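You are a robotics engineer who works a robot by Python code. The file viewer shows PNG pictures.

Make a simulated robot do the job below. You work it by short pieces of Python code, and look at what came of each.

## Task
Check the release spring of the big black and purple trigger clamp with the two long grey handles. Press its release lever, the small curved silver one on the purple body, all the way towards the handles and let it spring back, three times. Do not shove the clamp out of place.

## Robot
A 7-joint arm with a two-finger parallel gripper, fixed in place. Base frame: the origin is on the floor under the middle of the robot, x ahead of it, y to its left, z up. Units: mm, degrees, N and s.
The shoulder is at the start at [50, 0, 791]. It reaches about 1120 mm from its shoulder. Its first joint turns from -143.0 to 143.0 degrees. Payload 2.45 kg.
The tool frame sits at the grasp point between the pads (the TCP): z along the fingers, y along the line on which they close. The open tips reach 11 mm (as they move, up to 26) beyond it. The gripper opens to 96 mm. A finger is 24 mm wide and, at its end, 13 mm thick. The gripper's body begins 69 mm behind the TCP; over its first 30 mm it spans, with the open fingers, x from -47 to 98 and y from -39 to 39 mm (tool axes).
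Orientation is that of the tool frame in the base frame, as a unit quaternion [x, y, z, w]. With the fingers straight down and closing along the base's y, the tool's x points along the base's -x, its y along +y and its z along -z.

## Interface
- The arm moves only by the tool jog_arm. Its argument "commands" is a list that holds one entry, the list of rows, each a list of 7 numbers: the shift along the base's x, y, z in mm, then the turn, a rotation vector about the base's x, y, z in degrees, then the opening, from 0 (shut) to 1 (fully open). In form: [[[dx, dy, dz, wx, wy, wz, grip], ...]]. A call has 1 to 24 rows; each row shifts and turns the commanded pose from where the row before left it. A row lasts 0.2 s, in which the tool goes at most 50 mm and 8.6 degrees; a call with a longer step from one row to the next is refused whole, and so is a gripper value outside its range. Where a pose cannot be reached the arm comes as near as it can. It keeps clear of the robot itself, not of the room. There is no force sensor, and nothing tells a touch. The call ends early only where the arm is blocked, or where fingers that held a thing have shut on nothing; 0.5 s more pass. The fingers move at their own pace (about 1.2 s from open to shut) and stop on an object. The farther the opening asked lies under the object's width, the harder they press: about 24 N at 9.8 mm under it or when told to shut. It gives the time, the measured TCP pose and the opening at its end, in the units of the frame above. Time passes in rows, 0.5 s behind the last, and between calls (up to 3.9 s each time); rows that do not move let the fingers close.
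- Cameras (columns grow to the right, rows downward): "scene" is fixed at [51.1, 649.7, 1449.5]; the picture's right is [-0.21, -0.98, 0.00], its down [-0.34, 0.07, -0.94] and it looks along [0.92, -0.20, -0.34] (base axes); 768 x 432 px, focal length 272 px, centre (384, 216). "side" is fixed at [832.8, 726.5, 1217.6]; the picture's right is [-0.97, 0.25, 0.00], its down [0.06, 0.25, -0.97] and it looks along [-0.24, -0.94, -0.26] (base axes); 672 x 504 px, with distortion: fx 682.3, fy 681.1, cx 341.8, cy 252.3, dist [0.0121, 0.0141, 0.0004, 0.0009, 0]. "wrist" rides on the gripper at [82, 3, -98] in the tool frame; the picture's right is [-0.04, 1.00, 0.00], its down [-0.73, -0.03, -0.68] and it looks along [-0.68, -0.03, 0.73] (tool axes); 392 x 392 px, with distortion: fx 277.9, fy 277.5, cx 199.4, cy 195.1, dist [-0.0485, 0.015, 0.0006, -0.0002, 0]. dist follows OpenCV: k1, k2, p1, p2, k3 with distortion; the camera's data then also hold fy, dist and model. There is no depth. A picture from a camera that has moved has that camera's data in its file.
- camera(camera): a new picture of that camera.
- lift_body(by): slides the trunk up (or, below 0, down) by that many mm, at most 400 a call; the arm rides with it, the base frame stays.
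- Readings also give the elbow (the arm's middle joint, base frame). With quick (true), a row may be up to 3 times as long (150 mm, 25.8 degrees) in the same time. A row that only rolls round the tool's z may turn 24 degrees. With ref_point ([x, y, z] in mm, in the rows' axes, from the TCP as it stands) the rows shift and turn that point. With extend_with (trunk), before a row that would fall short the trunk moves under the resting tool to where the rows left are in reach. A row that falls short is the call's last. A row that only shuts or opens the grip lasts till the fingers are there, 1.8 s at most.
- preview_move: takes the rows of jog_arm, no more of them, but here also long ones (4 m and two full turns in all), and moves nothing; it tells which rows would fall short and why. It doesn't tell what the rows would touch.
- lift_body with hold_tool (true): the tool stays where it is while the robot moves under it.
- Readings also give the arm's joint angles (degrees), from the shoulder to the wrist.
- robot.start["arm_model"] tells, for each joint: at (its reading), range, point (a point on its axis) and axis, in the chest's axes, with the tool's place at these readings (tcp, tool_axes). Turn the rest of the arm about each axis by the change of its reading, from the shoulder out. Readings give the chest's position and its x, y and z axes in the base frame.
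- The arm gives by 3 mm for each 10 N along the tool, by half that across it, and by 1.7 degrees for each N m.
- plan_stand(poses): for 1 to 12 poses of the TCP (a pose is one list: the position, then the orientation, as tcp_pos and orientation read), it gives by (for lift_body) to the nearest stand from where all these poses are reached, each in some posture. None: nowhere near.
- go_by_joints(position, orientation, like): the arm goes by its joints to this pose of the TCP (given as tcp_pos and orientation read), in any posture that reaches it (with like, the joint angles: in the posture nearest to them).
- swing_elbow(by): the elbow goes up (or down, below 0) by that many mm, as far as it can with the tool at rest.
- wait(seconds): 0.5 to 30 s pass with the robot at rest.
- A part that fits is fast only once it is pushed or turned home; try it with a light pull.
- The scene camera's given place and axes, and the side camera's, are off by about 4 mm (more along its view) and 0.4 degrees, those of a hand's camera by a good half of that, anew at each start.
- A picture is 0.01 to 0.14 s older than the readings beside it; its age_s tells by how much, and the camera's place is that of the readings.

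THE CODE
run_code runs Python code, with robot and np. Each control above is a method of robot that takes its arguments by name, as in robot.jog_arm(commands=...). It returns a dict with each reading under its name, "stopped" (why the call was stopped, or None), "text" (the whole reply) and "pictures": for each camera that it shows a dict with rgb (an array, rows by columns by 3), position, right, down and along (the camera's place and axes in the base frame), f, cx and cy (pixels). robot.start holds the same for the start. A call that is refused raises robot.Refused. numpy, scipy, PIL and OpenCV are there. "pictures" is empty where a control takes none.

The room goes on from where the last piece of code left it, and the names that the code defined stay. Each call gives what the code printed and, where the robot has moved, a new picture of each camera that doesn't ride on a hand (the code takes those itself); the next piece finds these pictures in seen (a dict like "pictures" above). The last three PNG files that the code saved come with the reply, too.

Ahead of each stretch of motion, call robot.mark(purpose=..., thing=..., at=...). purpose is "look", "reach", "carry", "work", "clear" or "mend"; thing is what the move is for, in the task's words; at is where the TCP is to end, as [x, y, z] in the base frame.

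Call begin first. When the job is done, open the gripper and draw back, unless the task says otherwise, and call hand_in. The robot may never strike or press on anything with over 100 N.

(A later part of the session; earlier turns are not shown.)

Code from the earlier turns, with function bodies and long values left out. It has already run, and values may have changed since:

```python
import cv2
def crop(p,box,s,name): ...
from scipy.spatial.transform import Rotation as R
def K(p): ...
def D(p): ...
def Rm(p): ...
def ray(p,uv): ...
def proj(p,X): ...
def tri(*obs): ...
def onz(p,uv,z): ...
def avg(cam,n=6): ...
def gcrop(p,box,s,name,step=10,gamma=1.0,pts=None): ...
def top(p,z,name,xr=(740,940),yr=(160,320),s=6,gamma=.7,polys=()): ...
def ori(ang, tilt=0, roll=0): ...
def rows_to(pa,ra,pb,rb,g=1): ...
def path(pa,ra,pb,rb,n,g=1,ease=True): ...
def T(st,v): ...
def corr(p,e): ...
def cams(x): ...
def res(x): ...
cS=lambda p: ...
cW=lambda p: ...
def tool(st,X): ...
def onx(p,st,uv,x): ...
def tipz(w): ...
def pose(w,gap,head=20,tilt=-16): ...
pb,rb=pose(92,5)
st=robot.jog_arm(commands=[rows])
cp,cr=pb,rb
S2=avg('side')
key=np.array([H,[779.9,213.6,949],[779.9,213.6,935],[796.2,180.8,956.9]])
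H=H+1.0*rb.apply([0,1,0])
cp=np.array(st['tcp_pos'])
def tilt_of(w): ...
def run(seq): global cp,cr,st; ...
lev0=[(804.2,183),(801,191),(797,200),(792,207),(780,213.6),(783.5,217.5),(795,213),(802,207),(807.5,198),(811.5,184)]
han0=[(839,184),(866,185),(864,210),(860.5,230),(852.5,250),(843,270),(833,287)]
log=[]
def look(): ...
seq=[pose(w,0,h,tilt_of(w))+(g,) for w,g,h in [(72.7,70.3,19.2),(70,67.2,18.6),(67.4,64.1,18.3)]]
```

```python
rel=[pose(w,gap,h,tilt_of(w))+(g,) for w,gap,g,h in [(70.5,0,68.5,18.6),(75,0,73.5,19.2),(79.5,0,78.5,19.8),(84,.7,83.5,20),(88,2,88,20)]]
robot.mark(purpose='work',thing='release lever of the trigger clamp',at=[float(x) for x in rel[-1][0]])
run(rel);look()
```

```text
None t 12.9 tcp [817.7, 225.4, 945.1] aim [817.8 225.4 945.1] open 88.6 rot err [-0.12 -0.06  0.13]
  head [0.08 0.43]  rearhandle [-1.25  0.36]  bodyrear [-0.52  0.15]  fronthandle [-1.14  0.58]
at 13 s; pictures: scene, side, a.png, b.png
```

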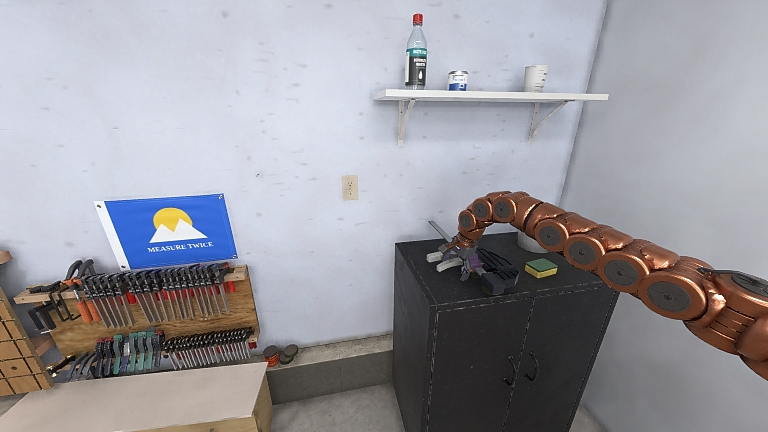

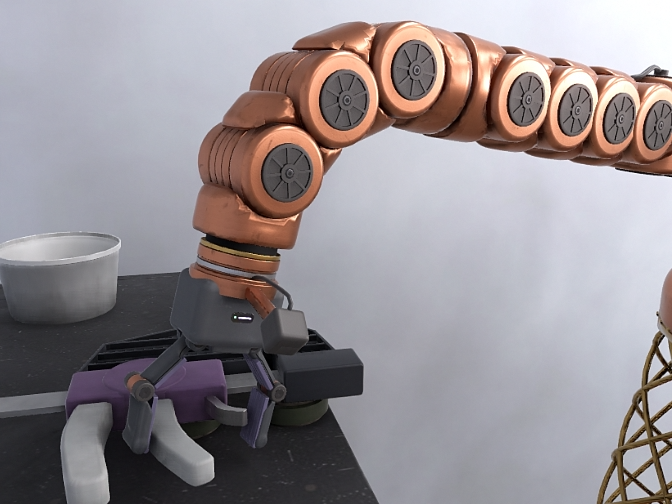

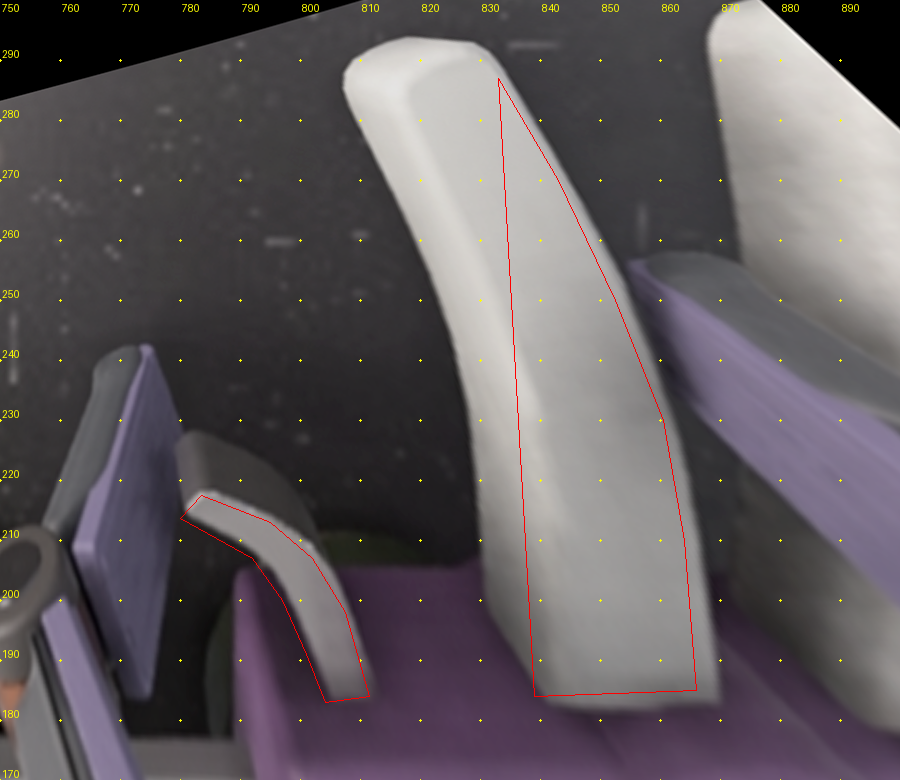

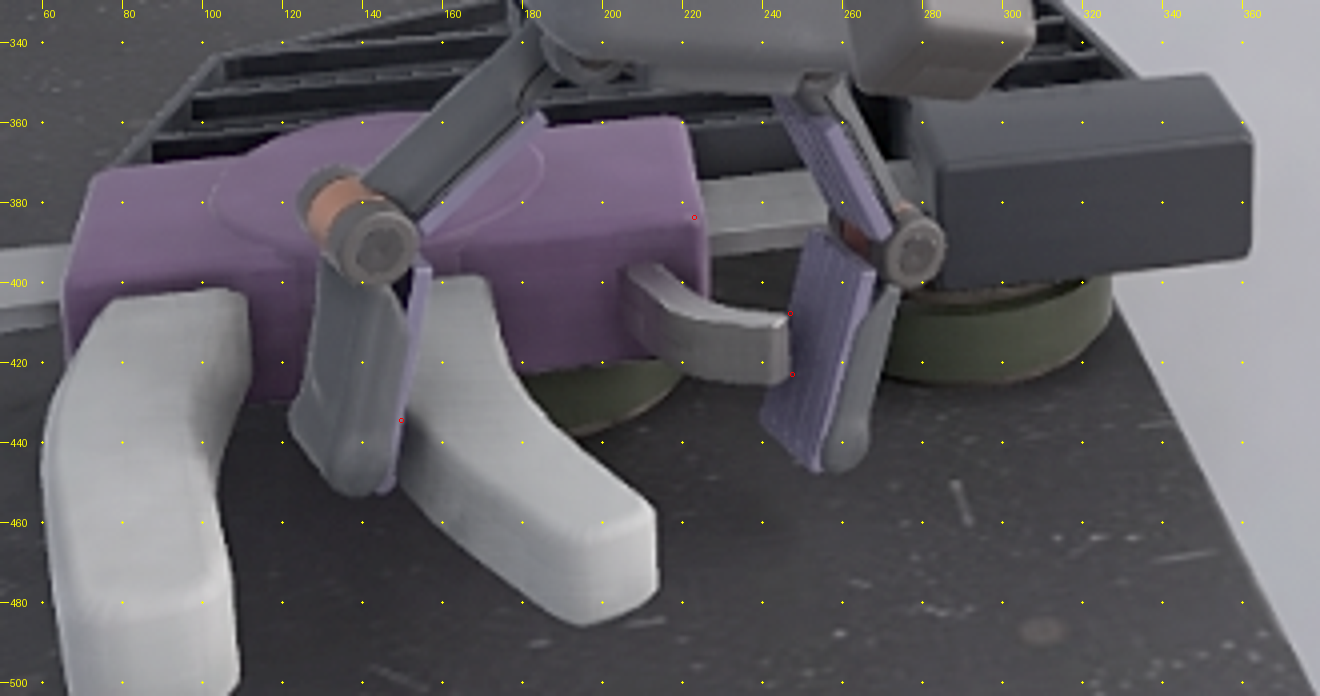

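```python
prs=[pose(w,gap,h,tilt_of(w))+(g,) for w,gap,g,h in [(84,.8,84,20),(80.5,.4,79.5,19.9),(77,.2,75,19.5),(73.5,0,70.5,19.1),(70.5,0,66,18.7),(70.5,0,60,18.7)]]
robot.mark(purpose='work',thing='release lever of the trigger clamp',at=[float(x) for x in prs[-1][0]])
run(prs);look()
```

```text
None t 14.5 tcp [822.9, 227.7, 950.2] aim [822.1 227.8 950.9] open 70.7 rot err [-0.53  0.27  0.28]
  head [0.06 0.33]  rearhandle [-1.74 -0.79]  bodyrear [-0.67 -0.15]  fronthandle [-1.51 -0.24]
at 15 s; pictures: scene, side, a.png, b.png
```

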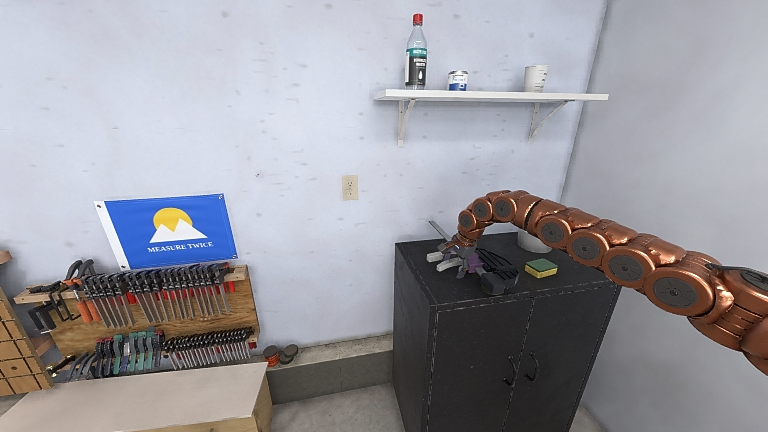

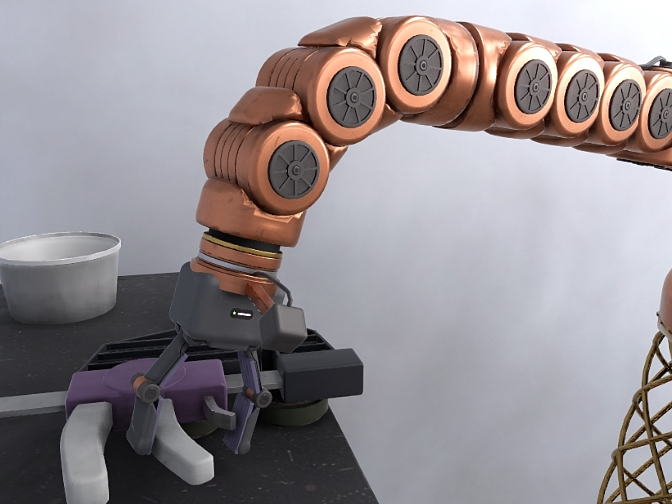

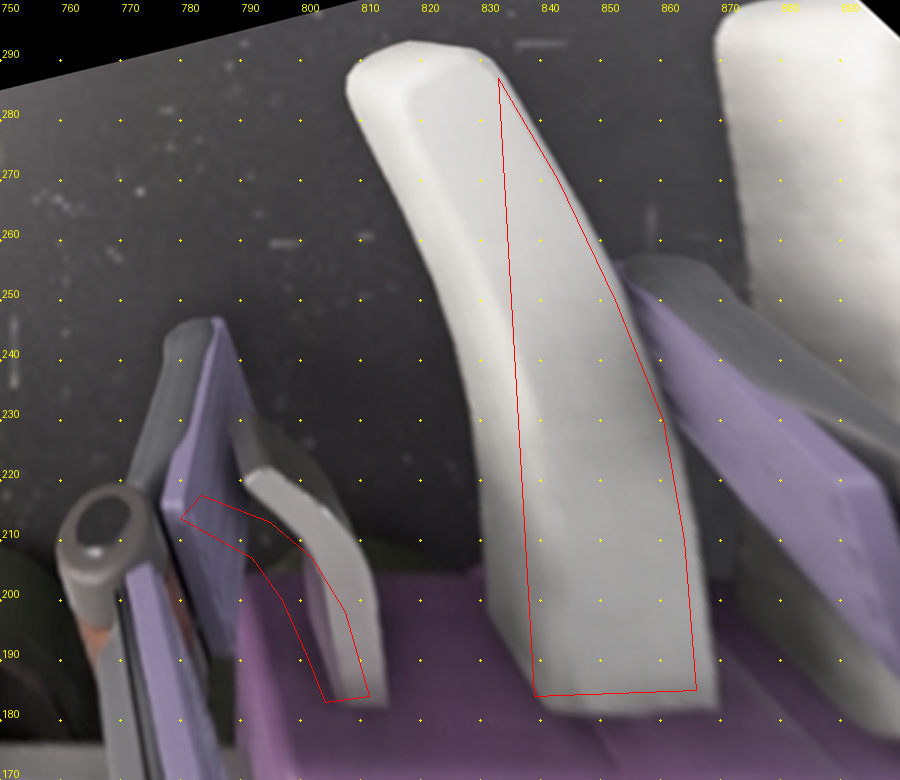

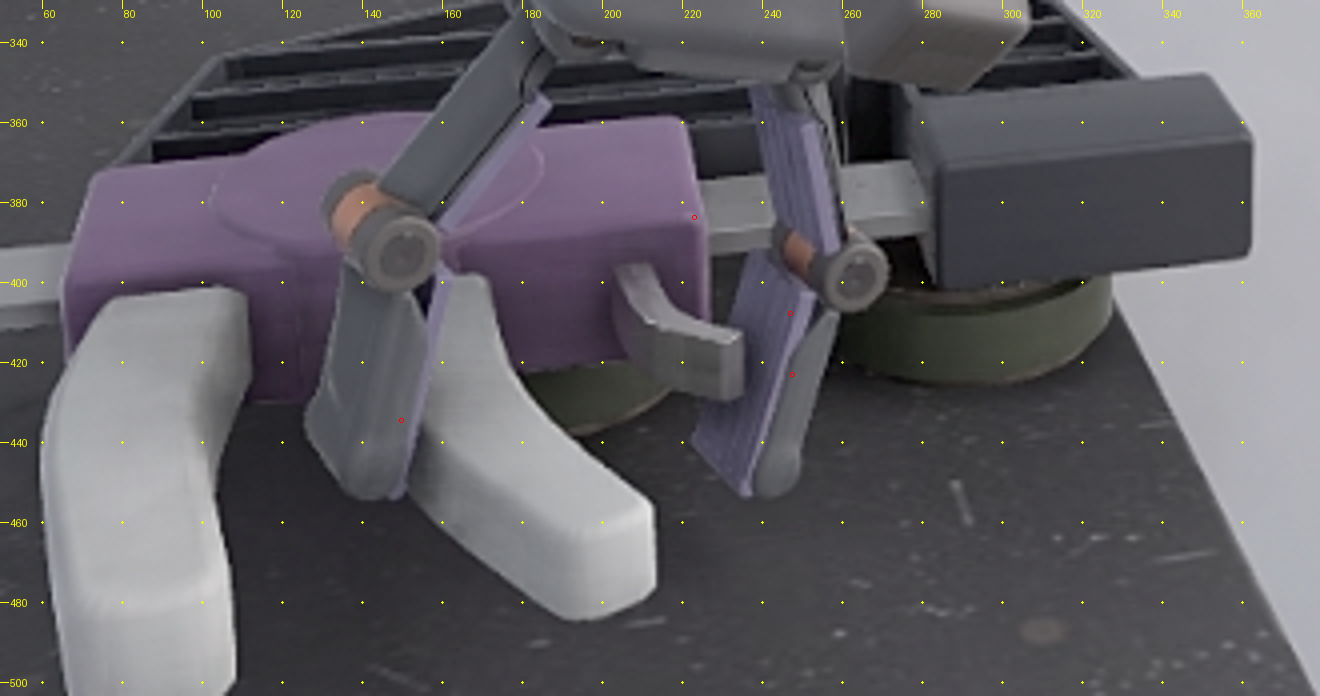

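```python
robot.mark(purpose='work',thing='release lever of the trigger clamp',at=[float(x) for x in rel[-1][0]])
run(rel);look()
```

```text
None t 15.9 tcp [819.2, 225.1, 945.9] aim [817.8 225.4 945.1] open 87.7 rot err [-0.34 -0.18  0.09]
  head [0.3  0.55]  rearhandle [-1.65  0.13]  bodyrear [-0.56  0.08]  fronthandle [-1.44  0.67]
at 16 s; pictures: scene, side, a.png, b.png
```

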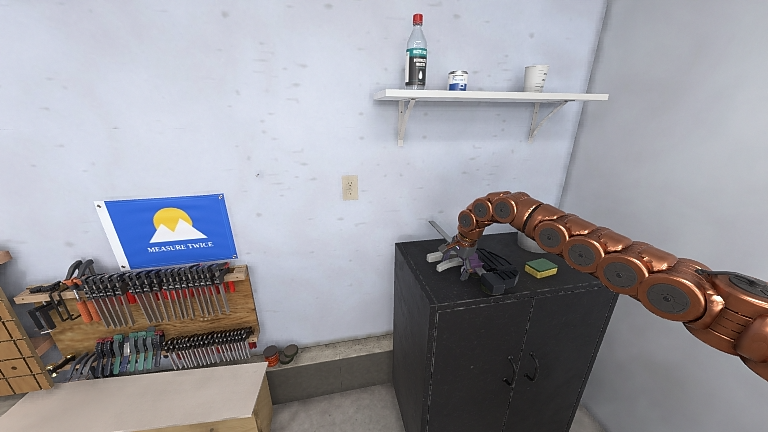

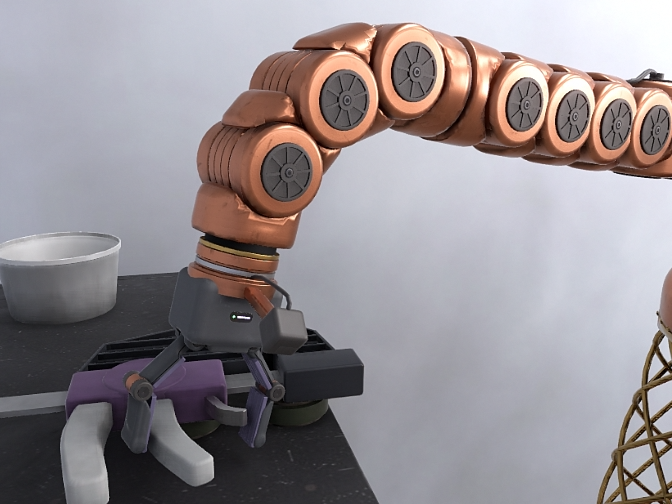

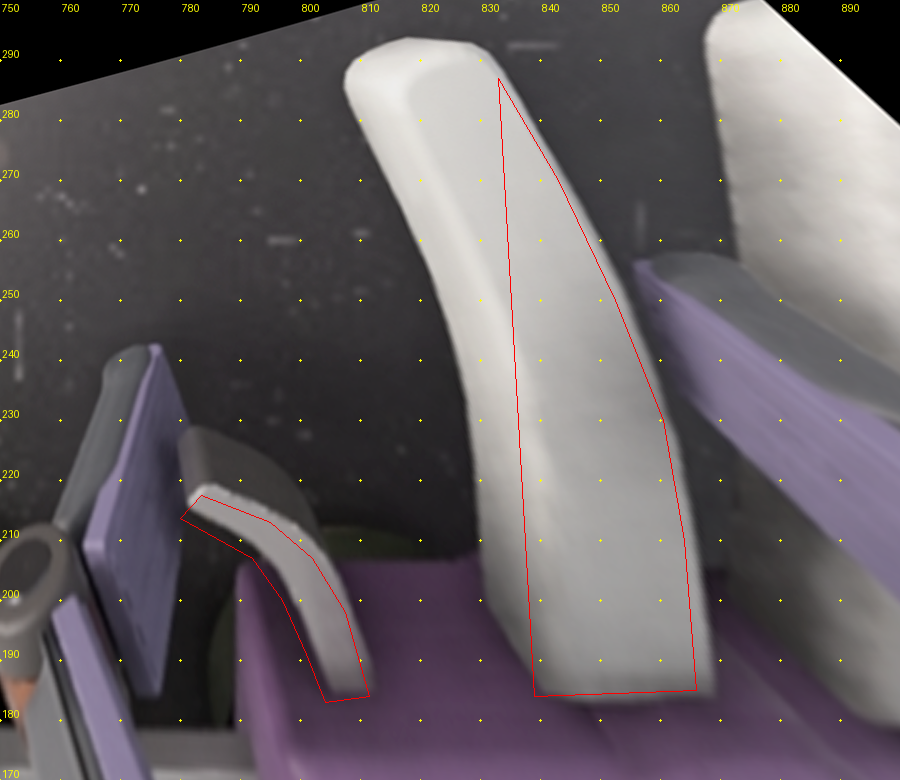

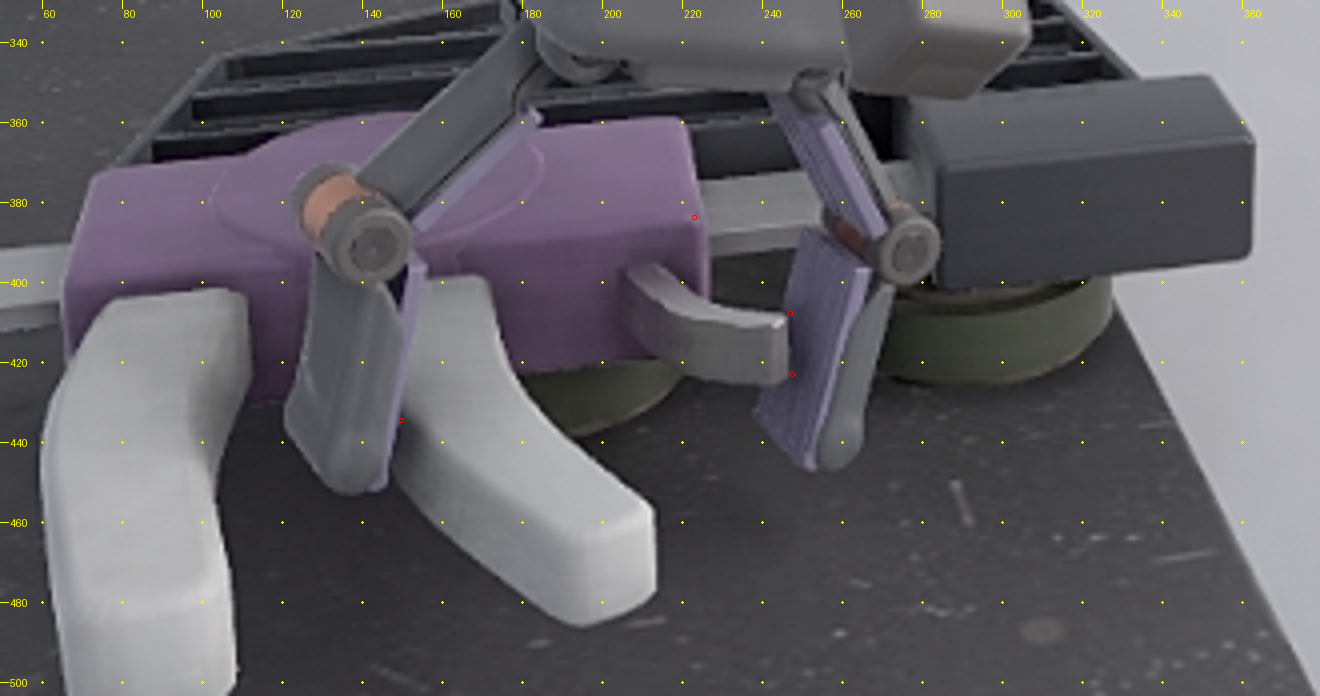

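```python
robot.mark(purpose='work',thing='release lever of the trigger clamp',at=[float(x) for x in prs[-1][0]])
run(prs);look()
```

```text
None t 17.7 tcp [823.2, 228.3, 950.5] aim [822.1 227.8 950.9] open 70.4 rot err [-0.14  0.18  0.01]
  head [0.51 0.76]  rearhandle [-2.24 -0.23]  bodyrear [-0.62 -0.13]  fronthandle [-2.02  0.48]
at 18 s; pictures: scene, side, a.png, b.png
```

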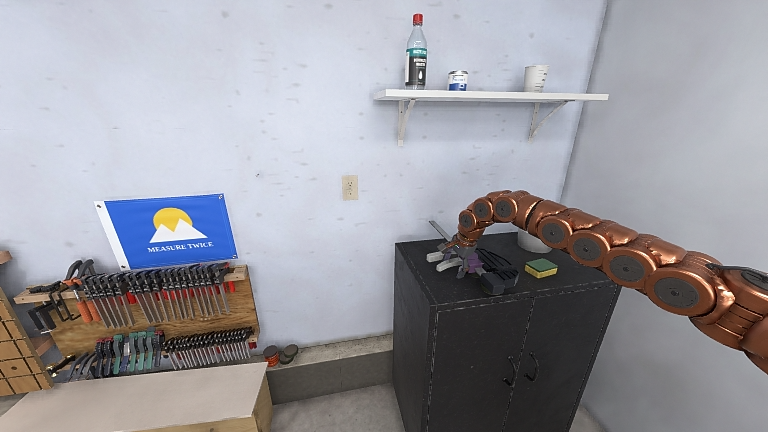

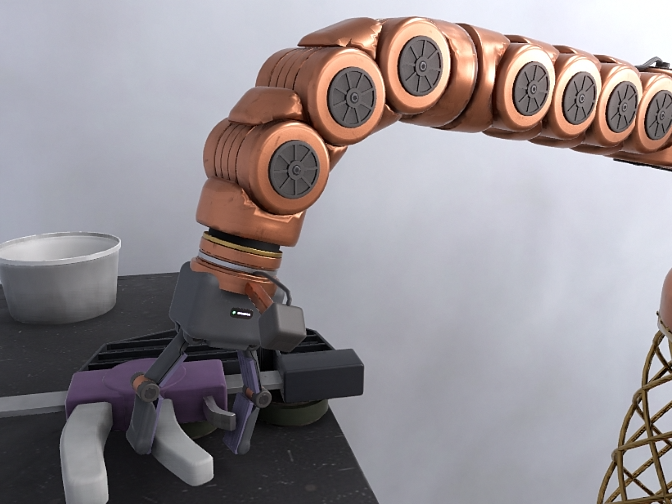

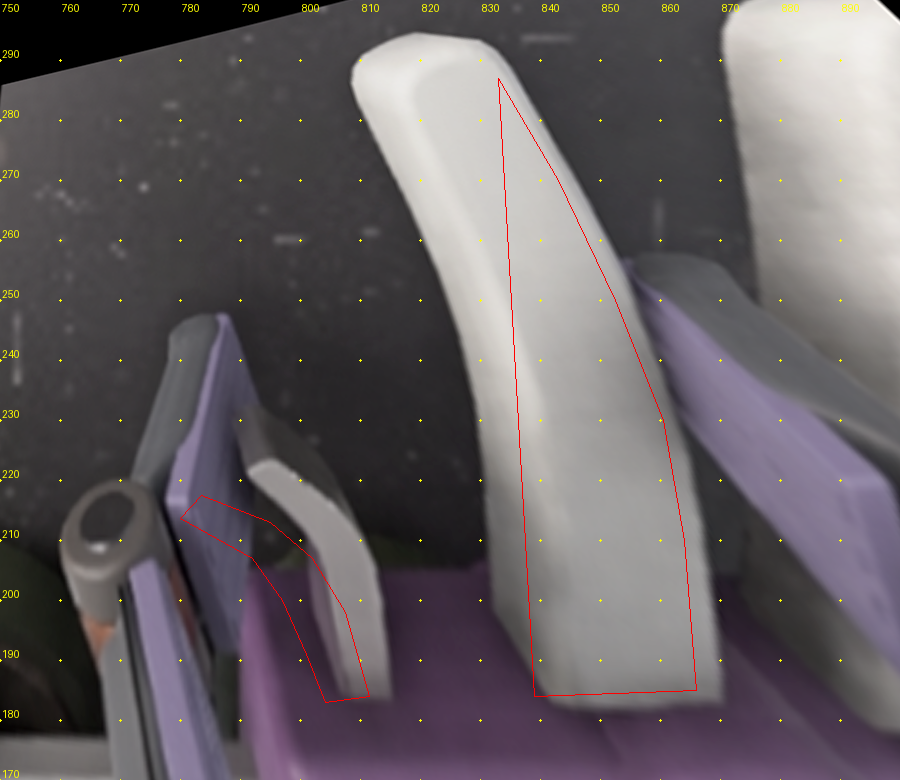

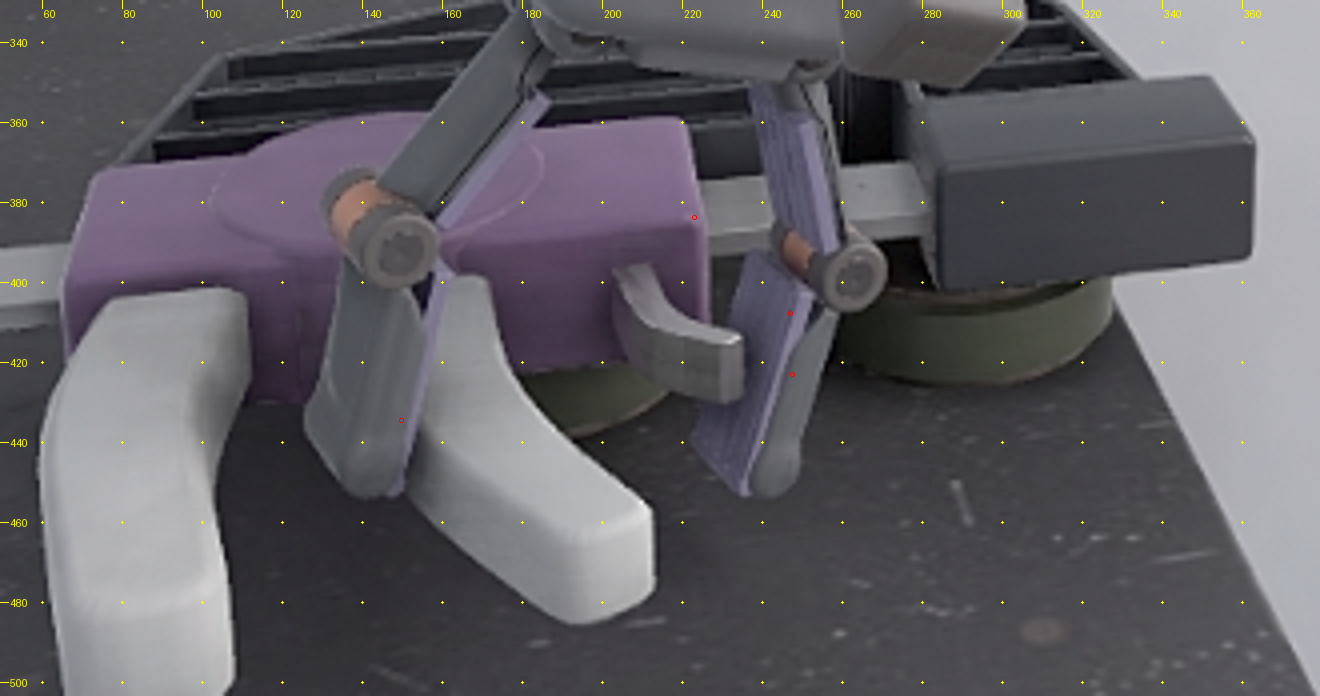

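```python
out=rel[:4]+[pose(90,3.5,20,-16.1)+(90,),pose(96,6.5,20,-16.1)+(96,)]
pe,re_=out[-1][:2];zt=re_.apply([0,0,1])
for d,t in [(6,0),(20,0),(42,0),(70,1),(100,2.5),(124,4),(138,4.7),(143,5)]:
    out.append((pe-d*zt,ori(20,-16.1-t),96))
rows=[];p,r=cp,cr
for q,s,g in out: rows.append([float(x) for x in rows_to(p,r,q,s,g/96)]);p,r=q,s
pv=robot.preview_move(commands=[rows]);print(pv['text'])
assert 'every row' in pv['text']
robot.mark(purpose='clear',thing='release lever of the trigger clamp',at=[float(x) for x in out[-1][0]])
run(out);look()
gcrop(avg('scene'),(400,200,580,320),6,'c.png',step=20,gamma=.8)
```

```text
every row is in reach
None t 21.0 tcp [783.2, 213.3, 1080.1] aim [ 782.   212.3 1079. ] open 96.3 rot err [-0.31  0.2   0.16]
  head [0.6  1.06]  rearhandle [-2.4   0.04]  bodyrear [-0.62  0.08]  fronthandle [-2.18  1.11]
at 21 s; pictures: scene, side, a.png, b.png, c.png
```

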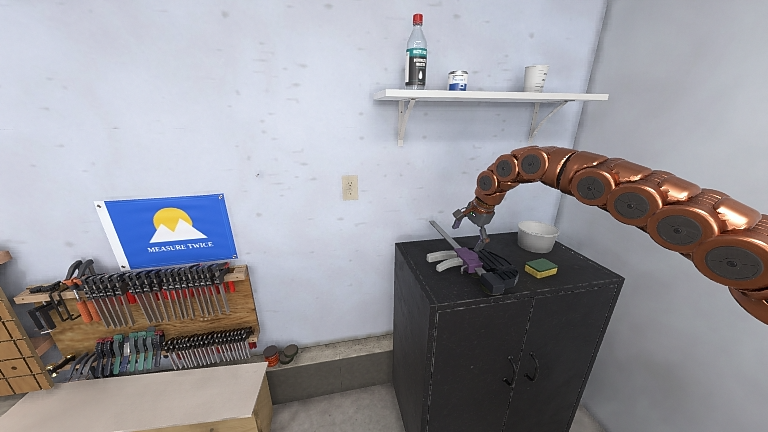

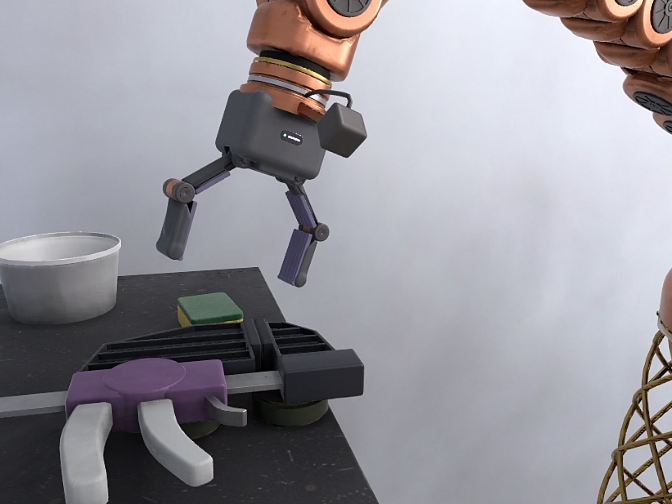

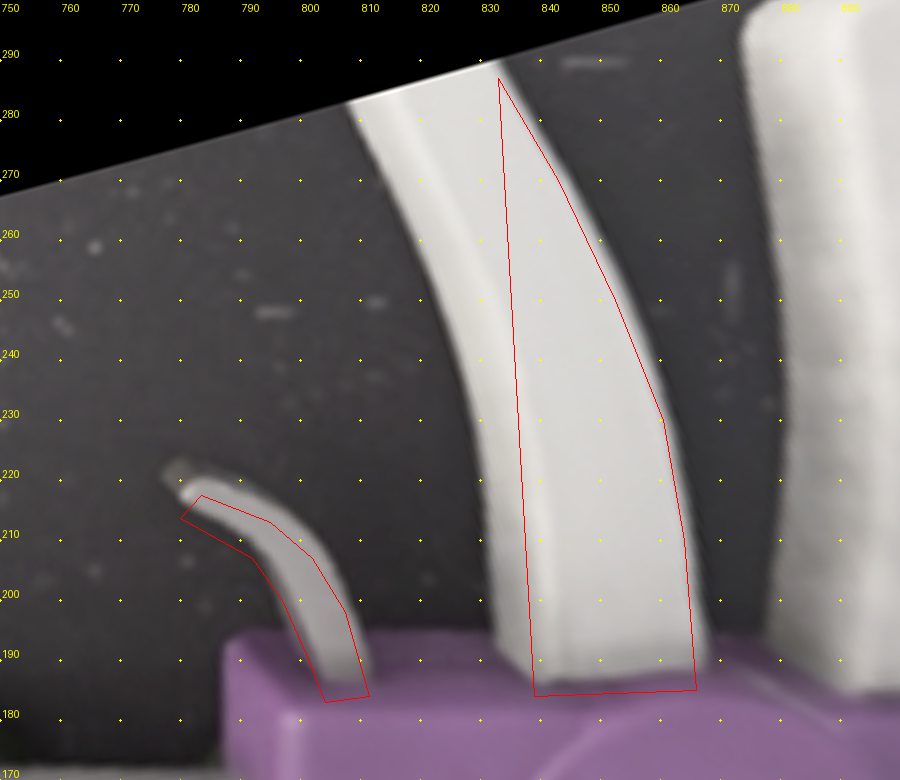

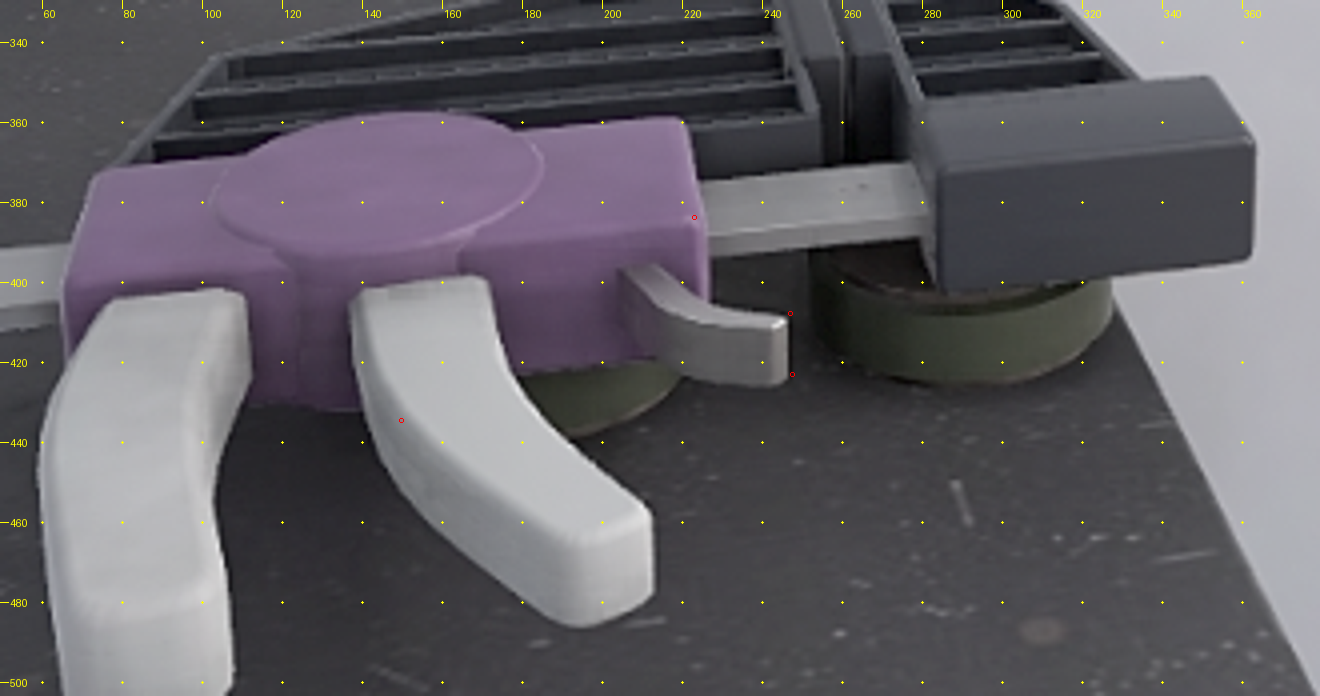

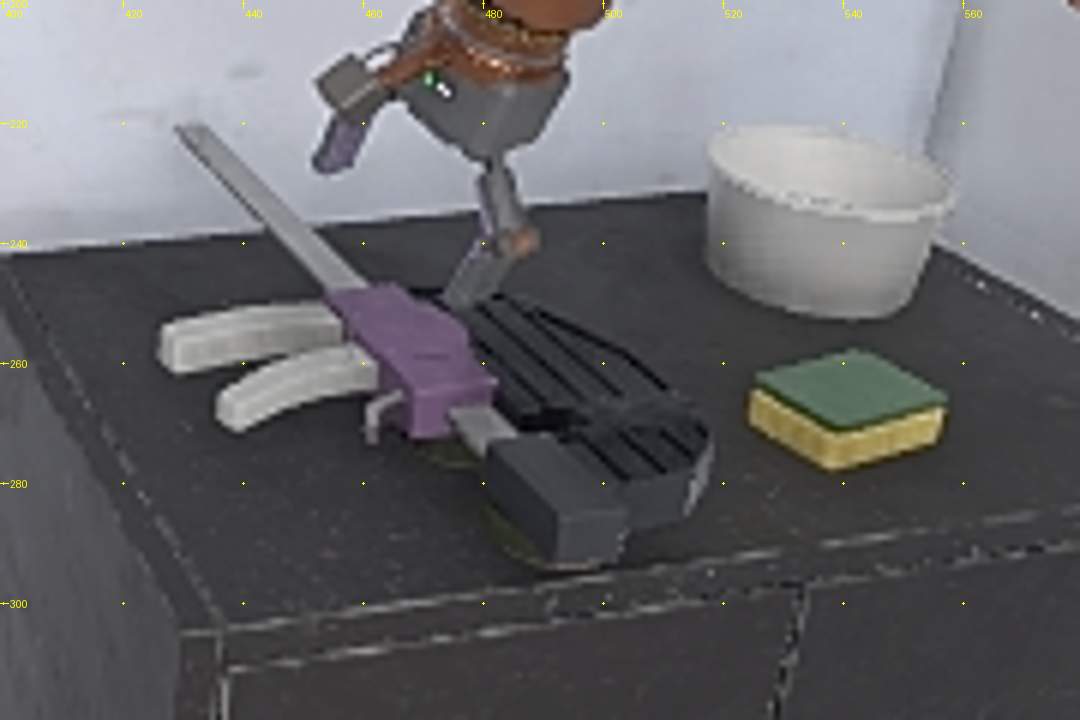

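Request:
hand_in()

```text
Handed in.
```

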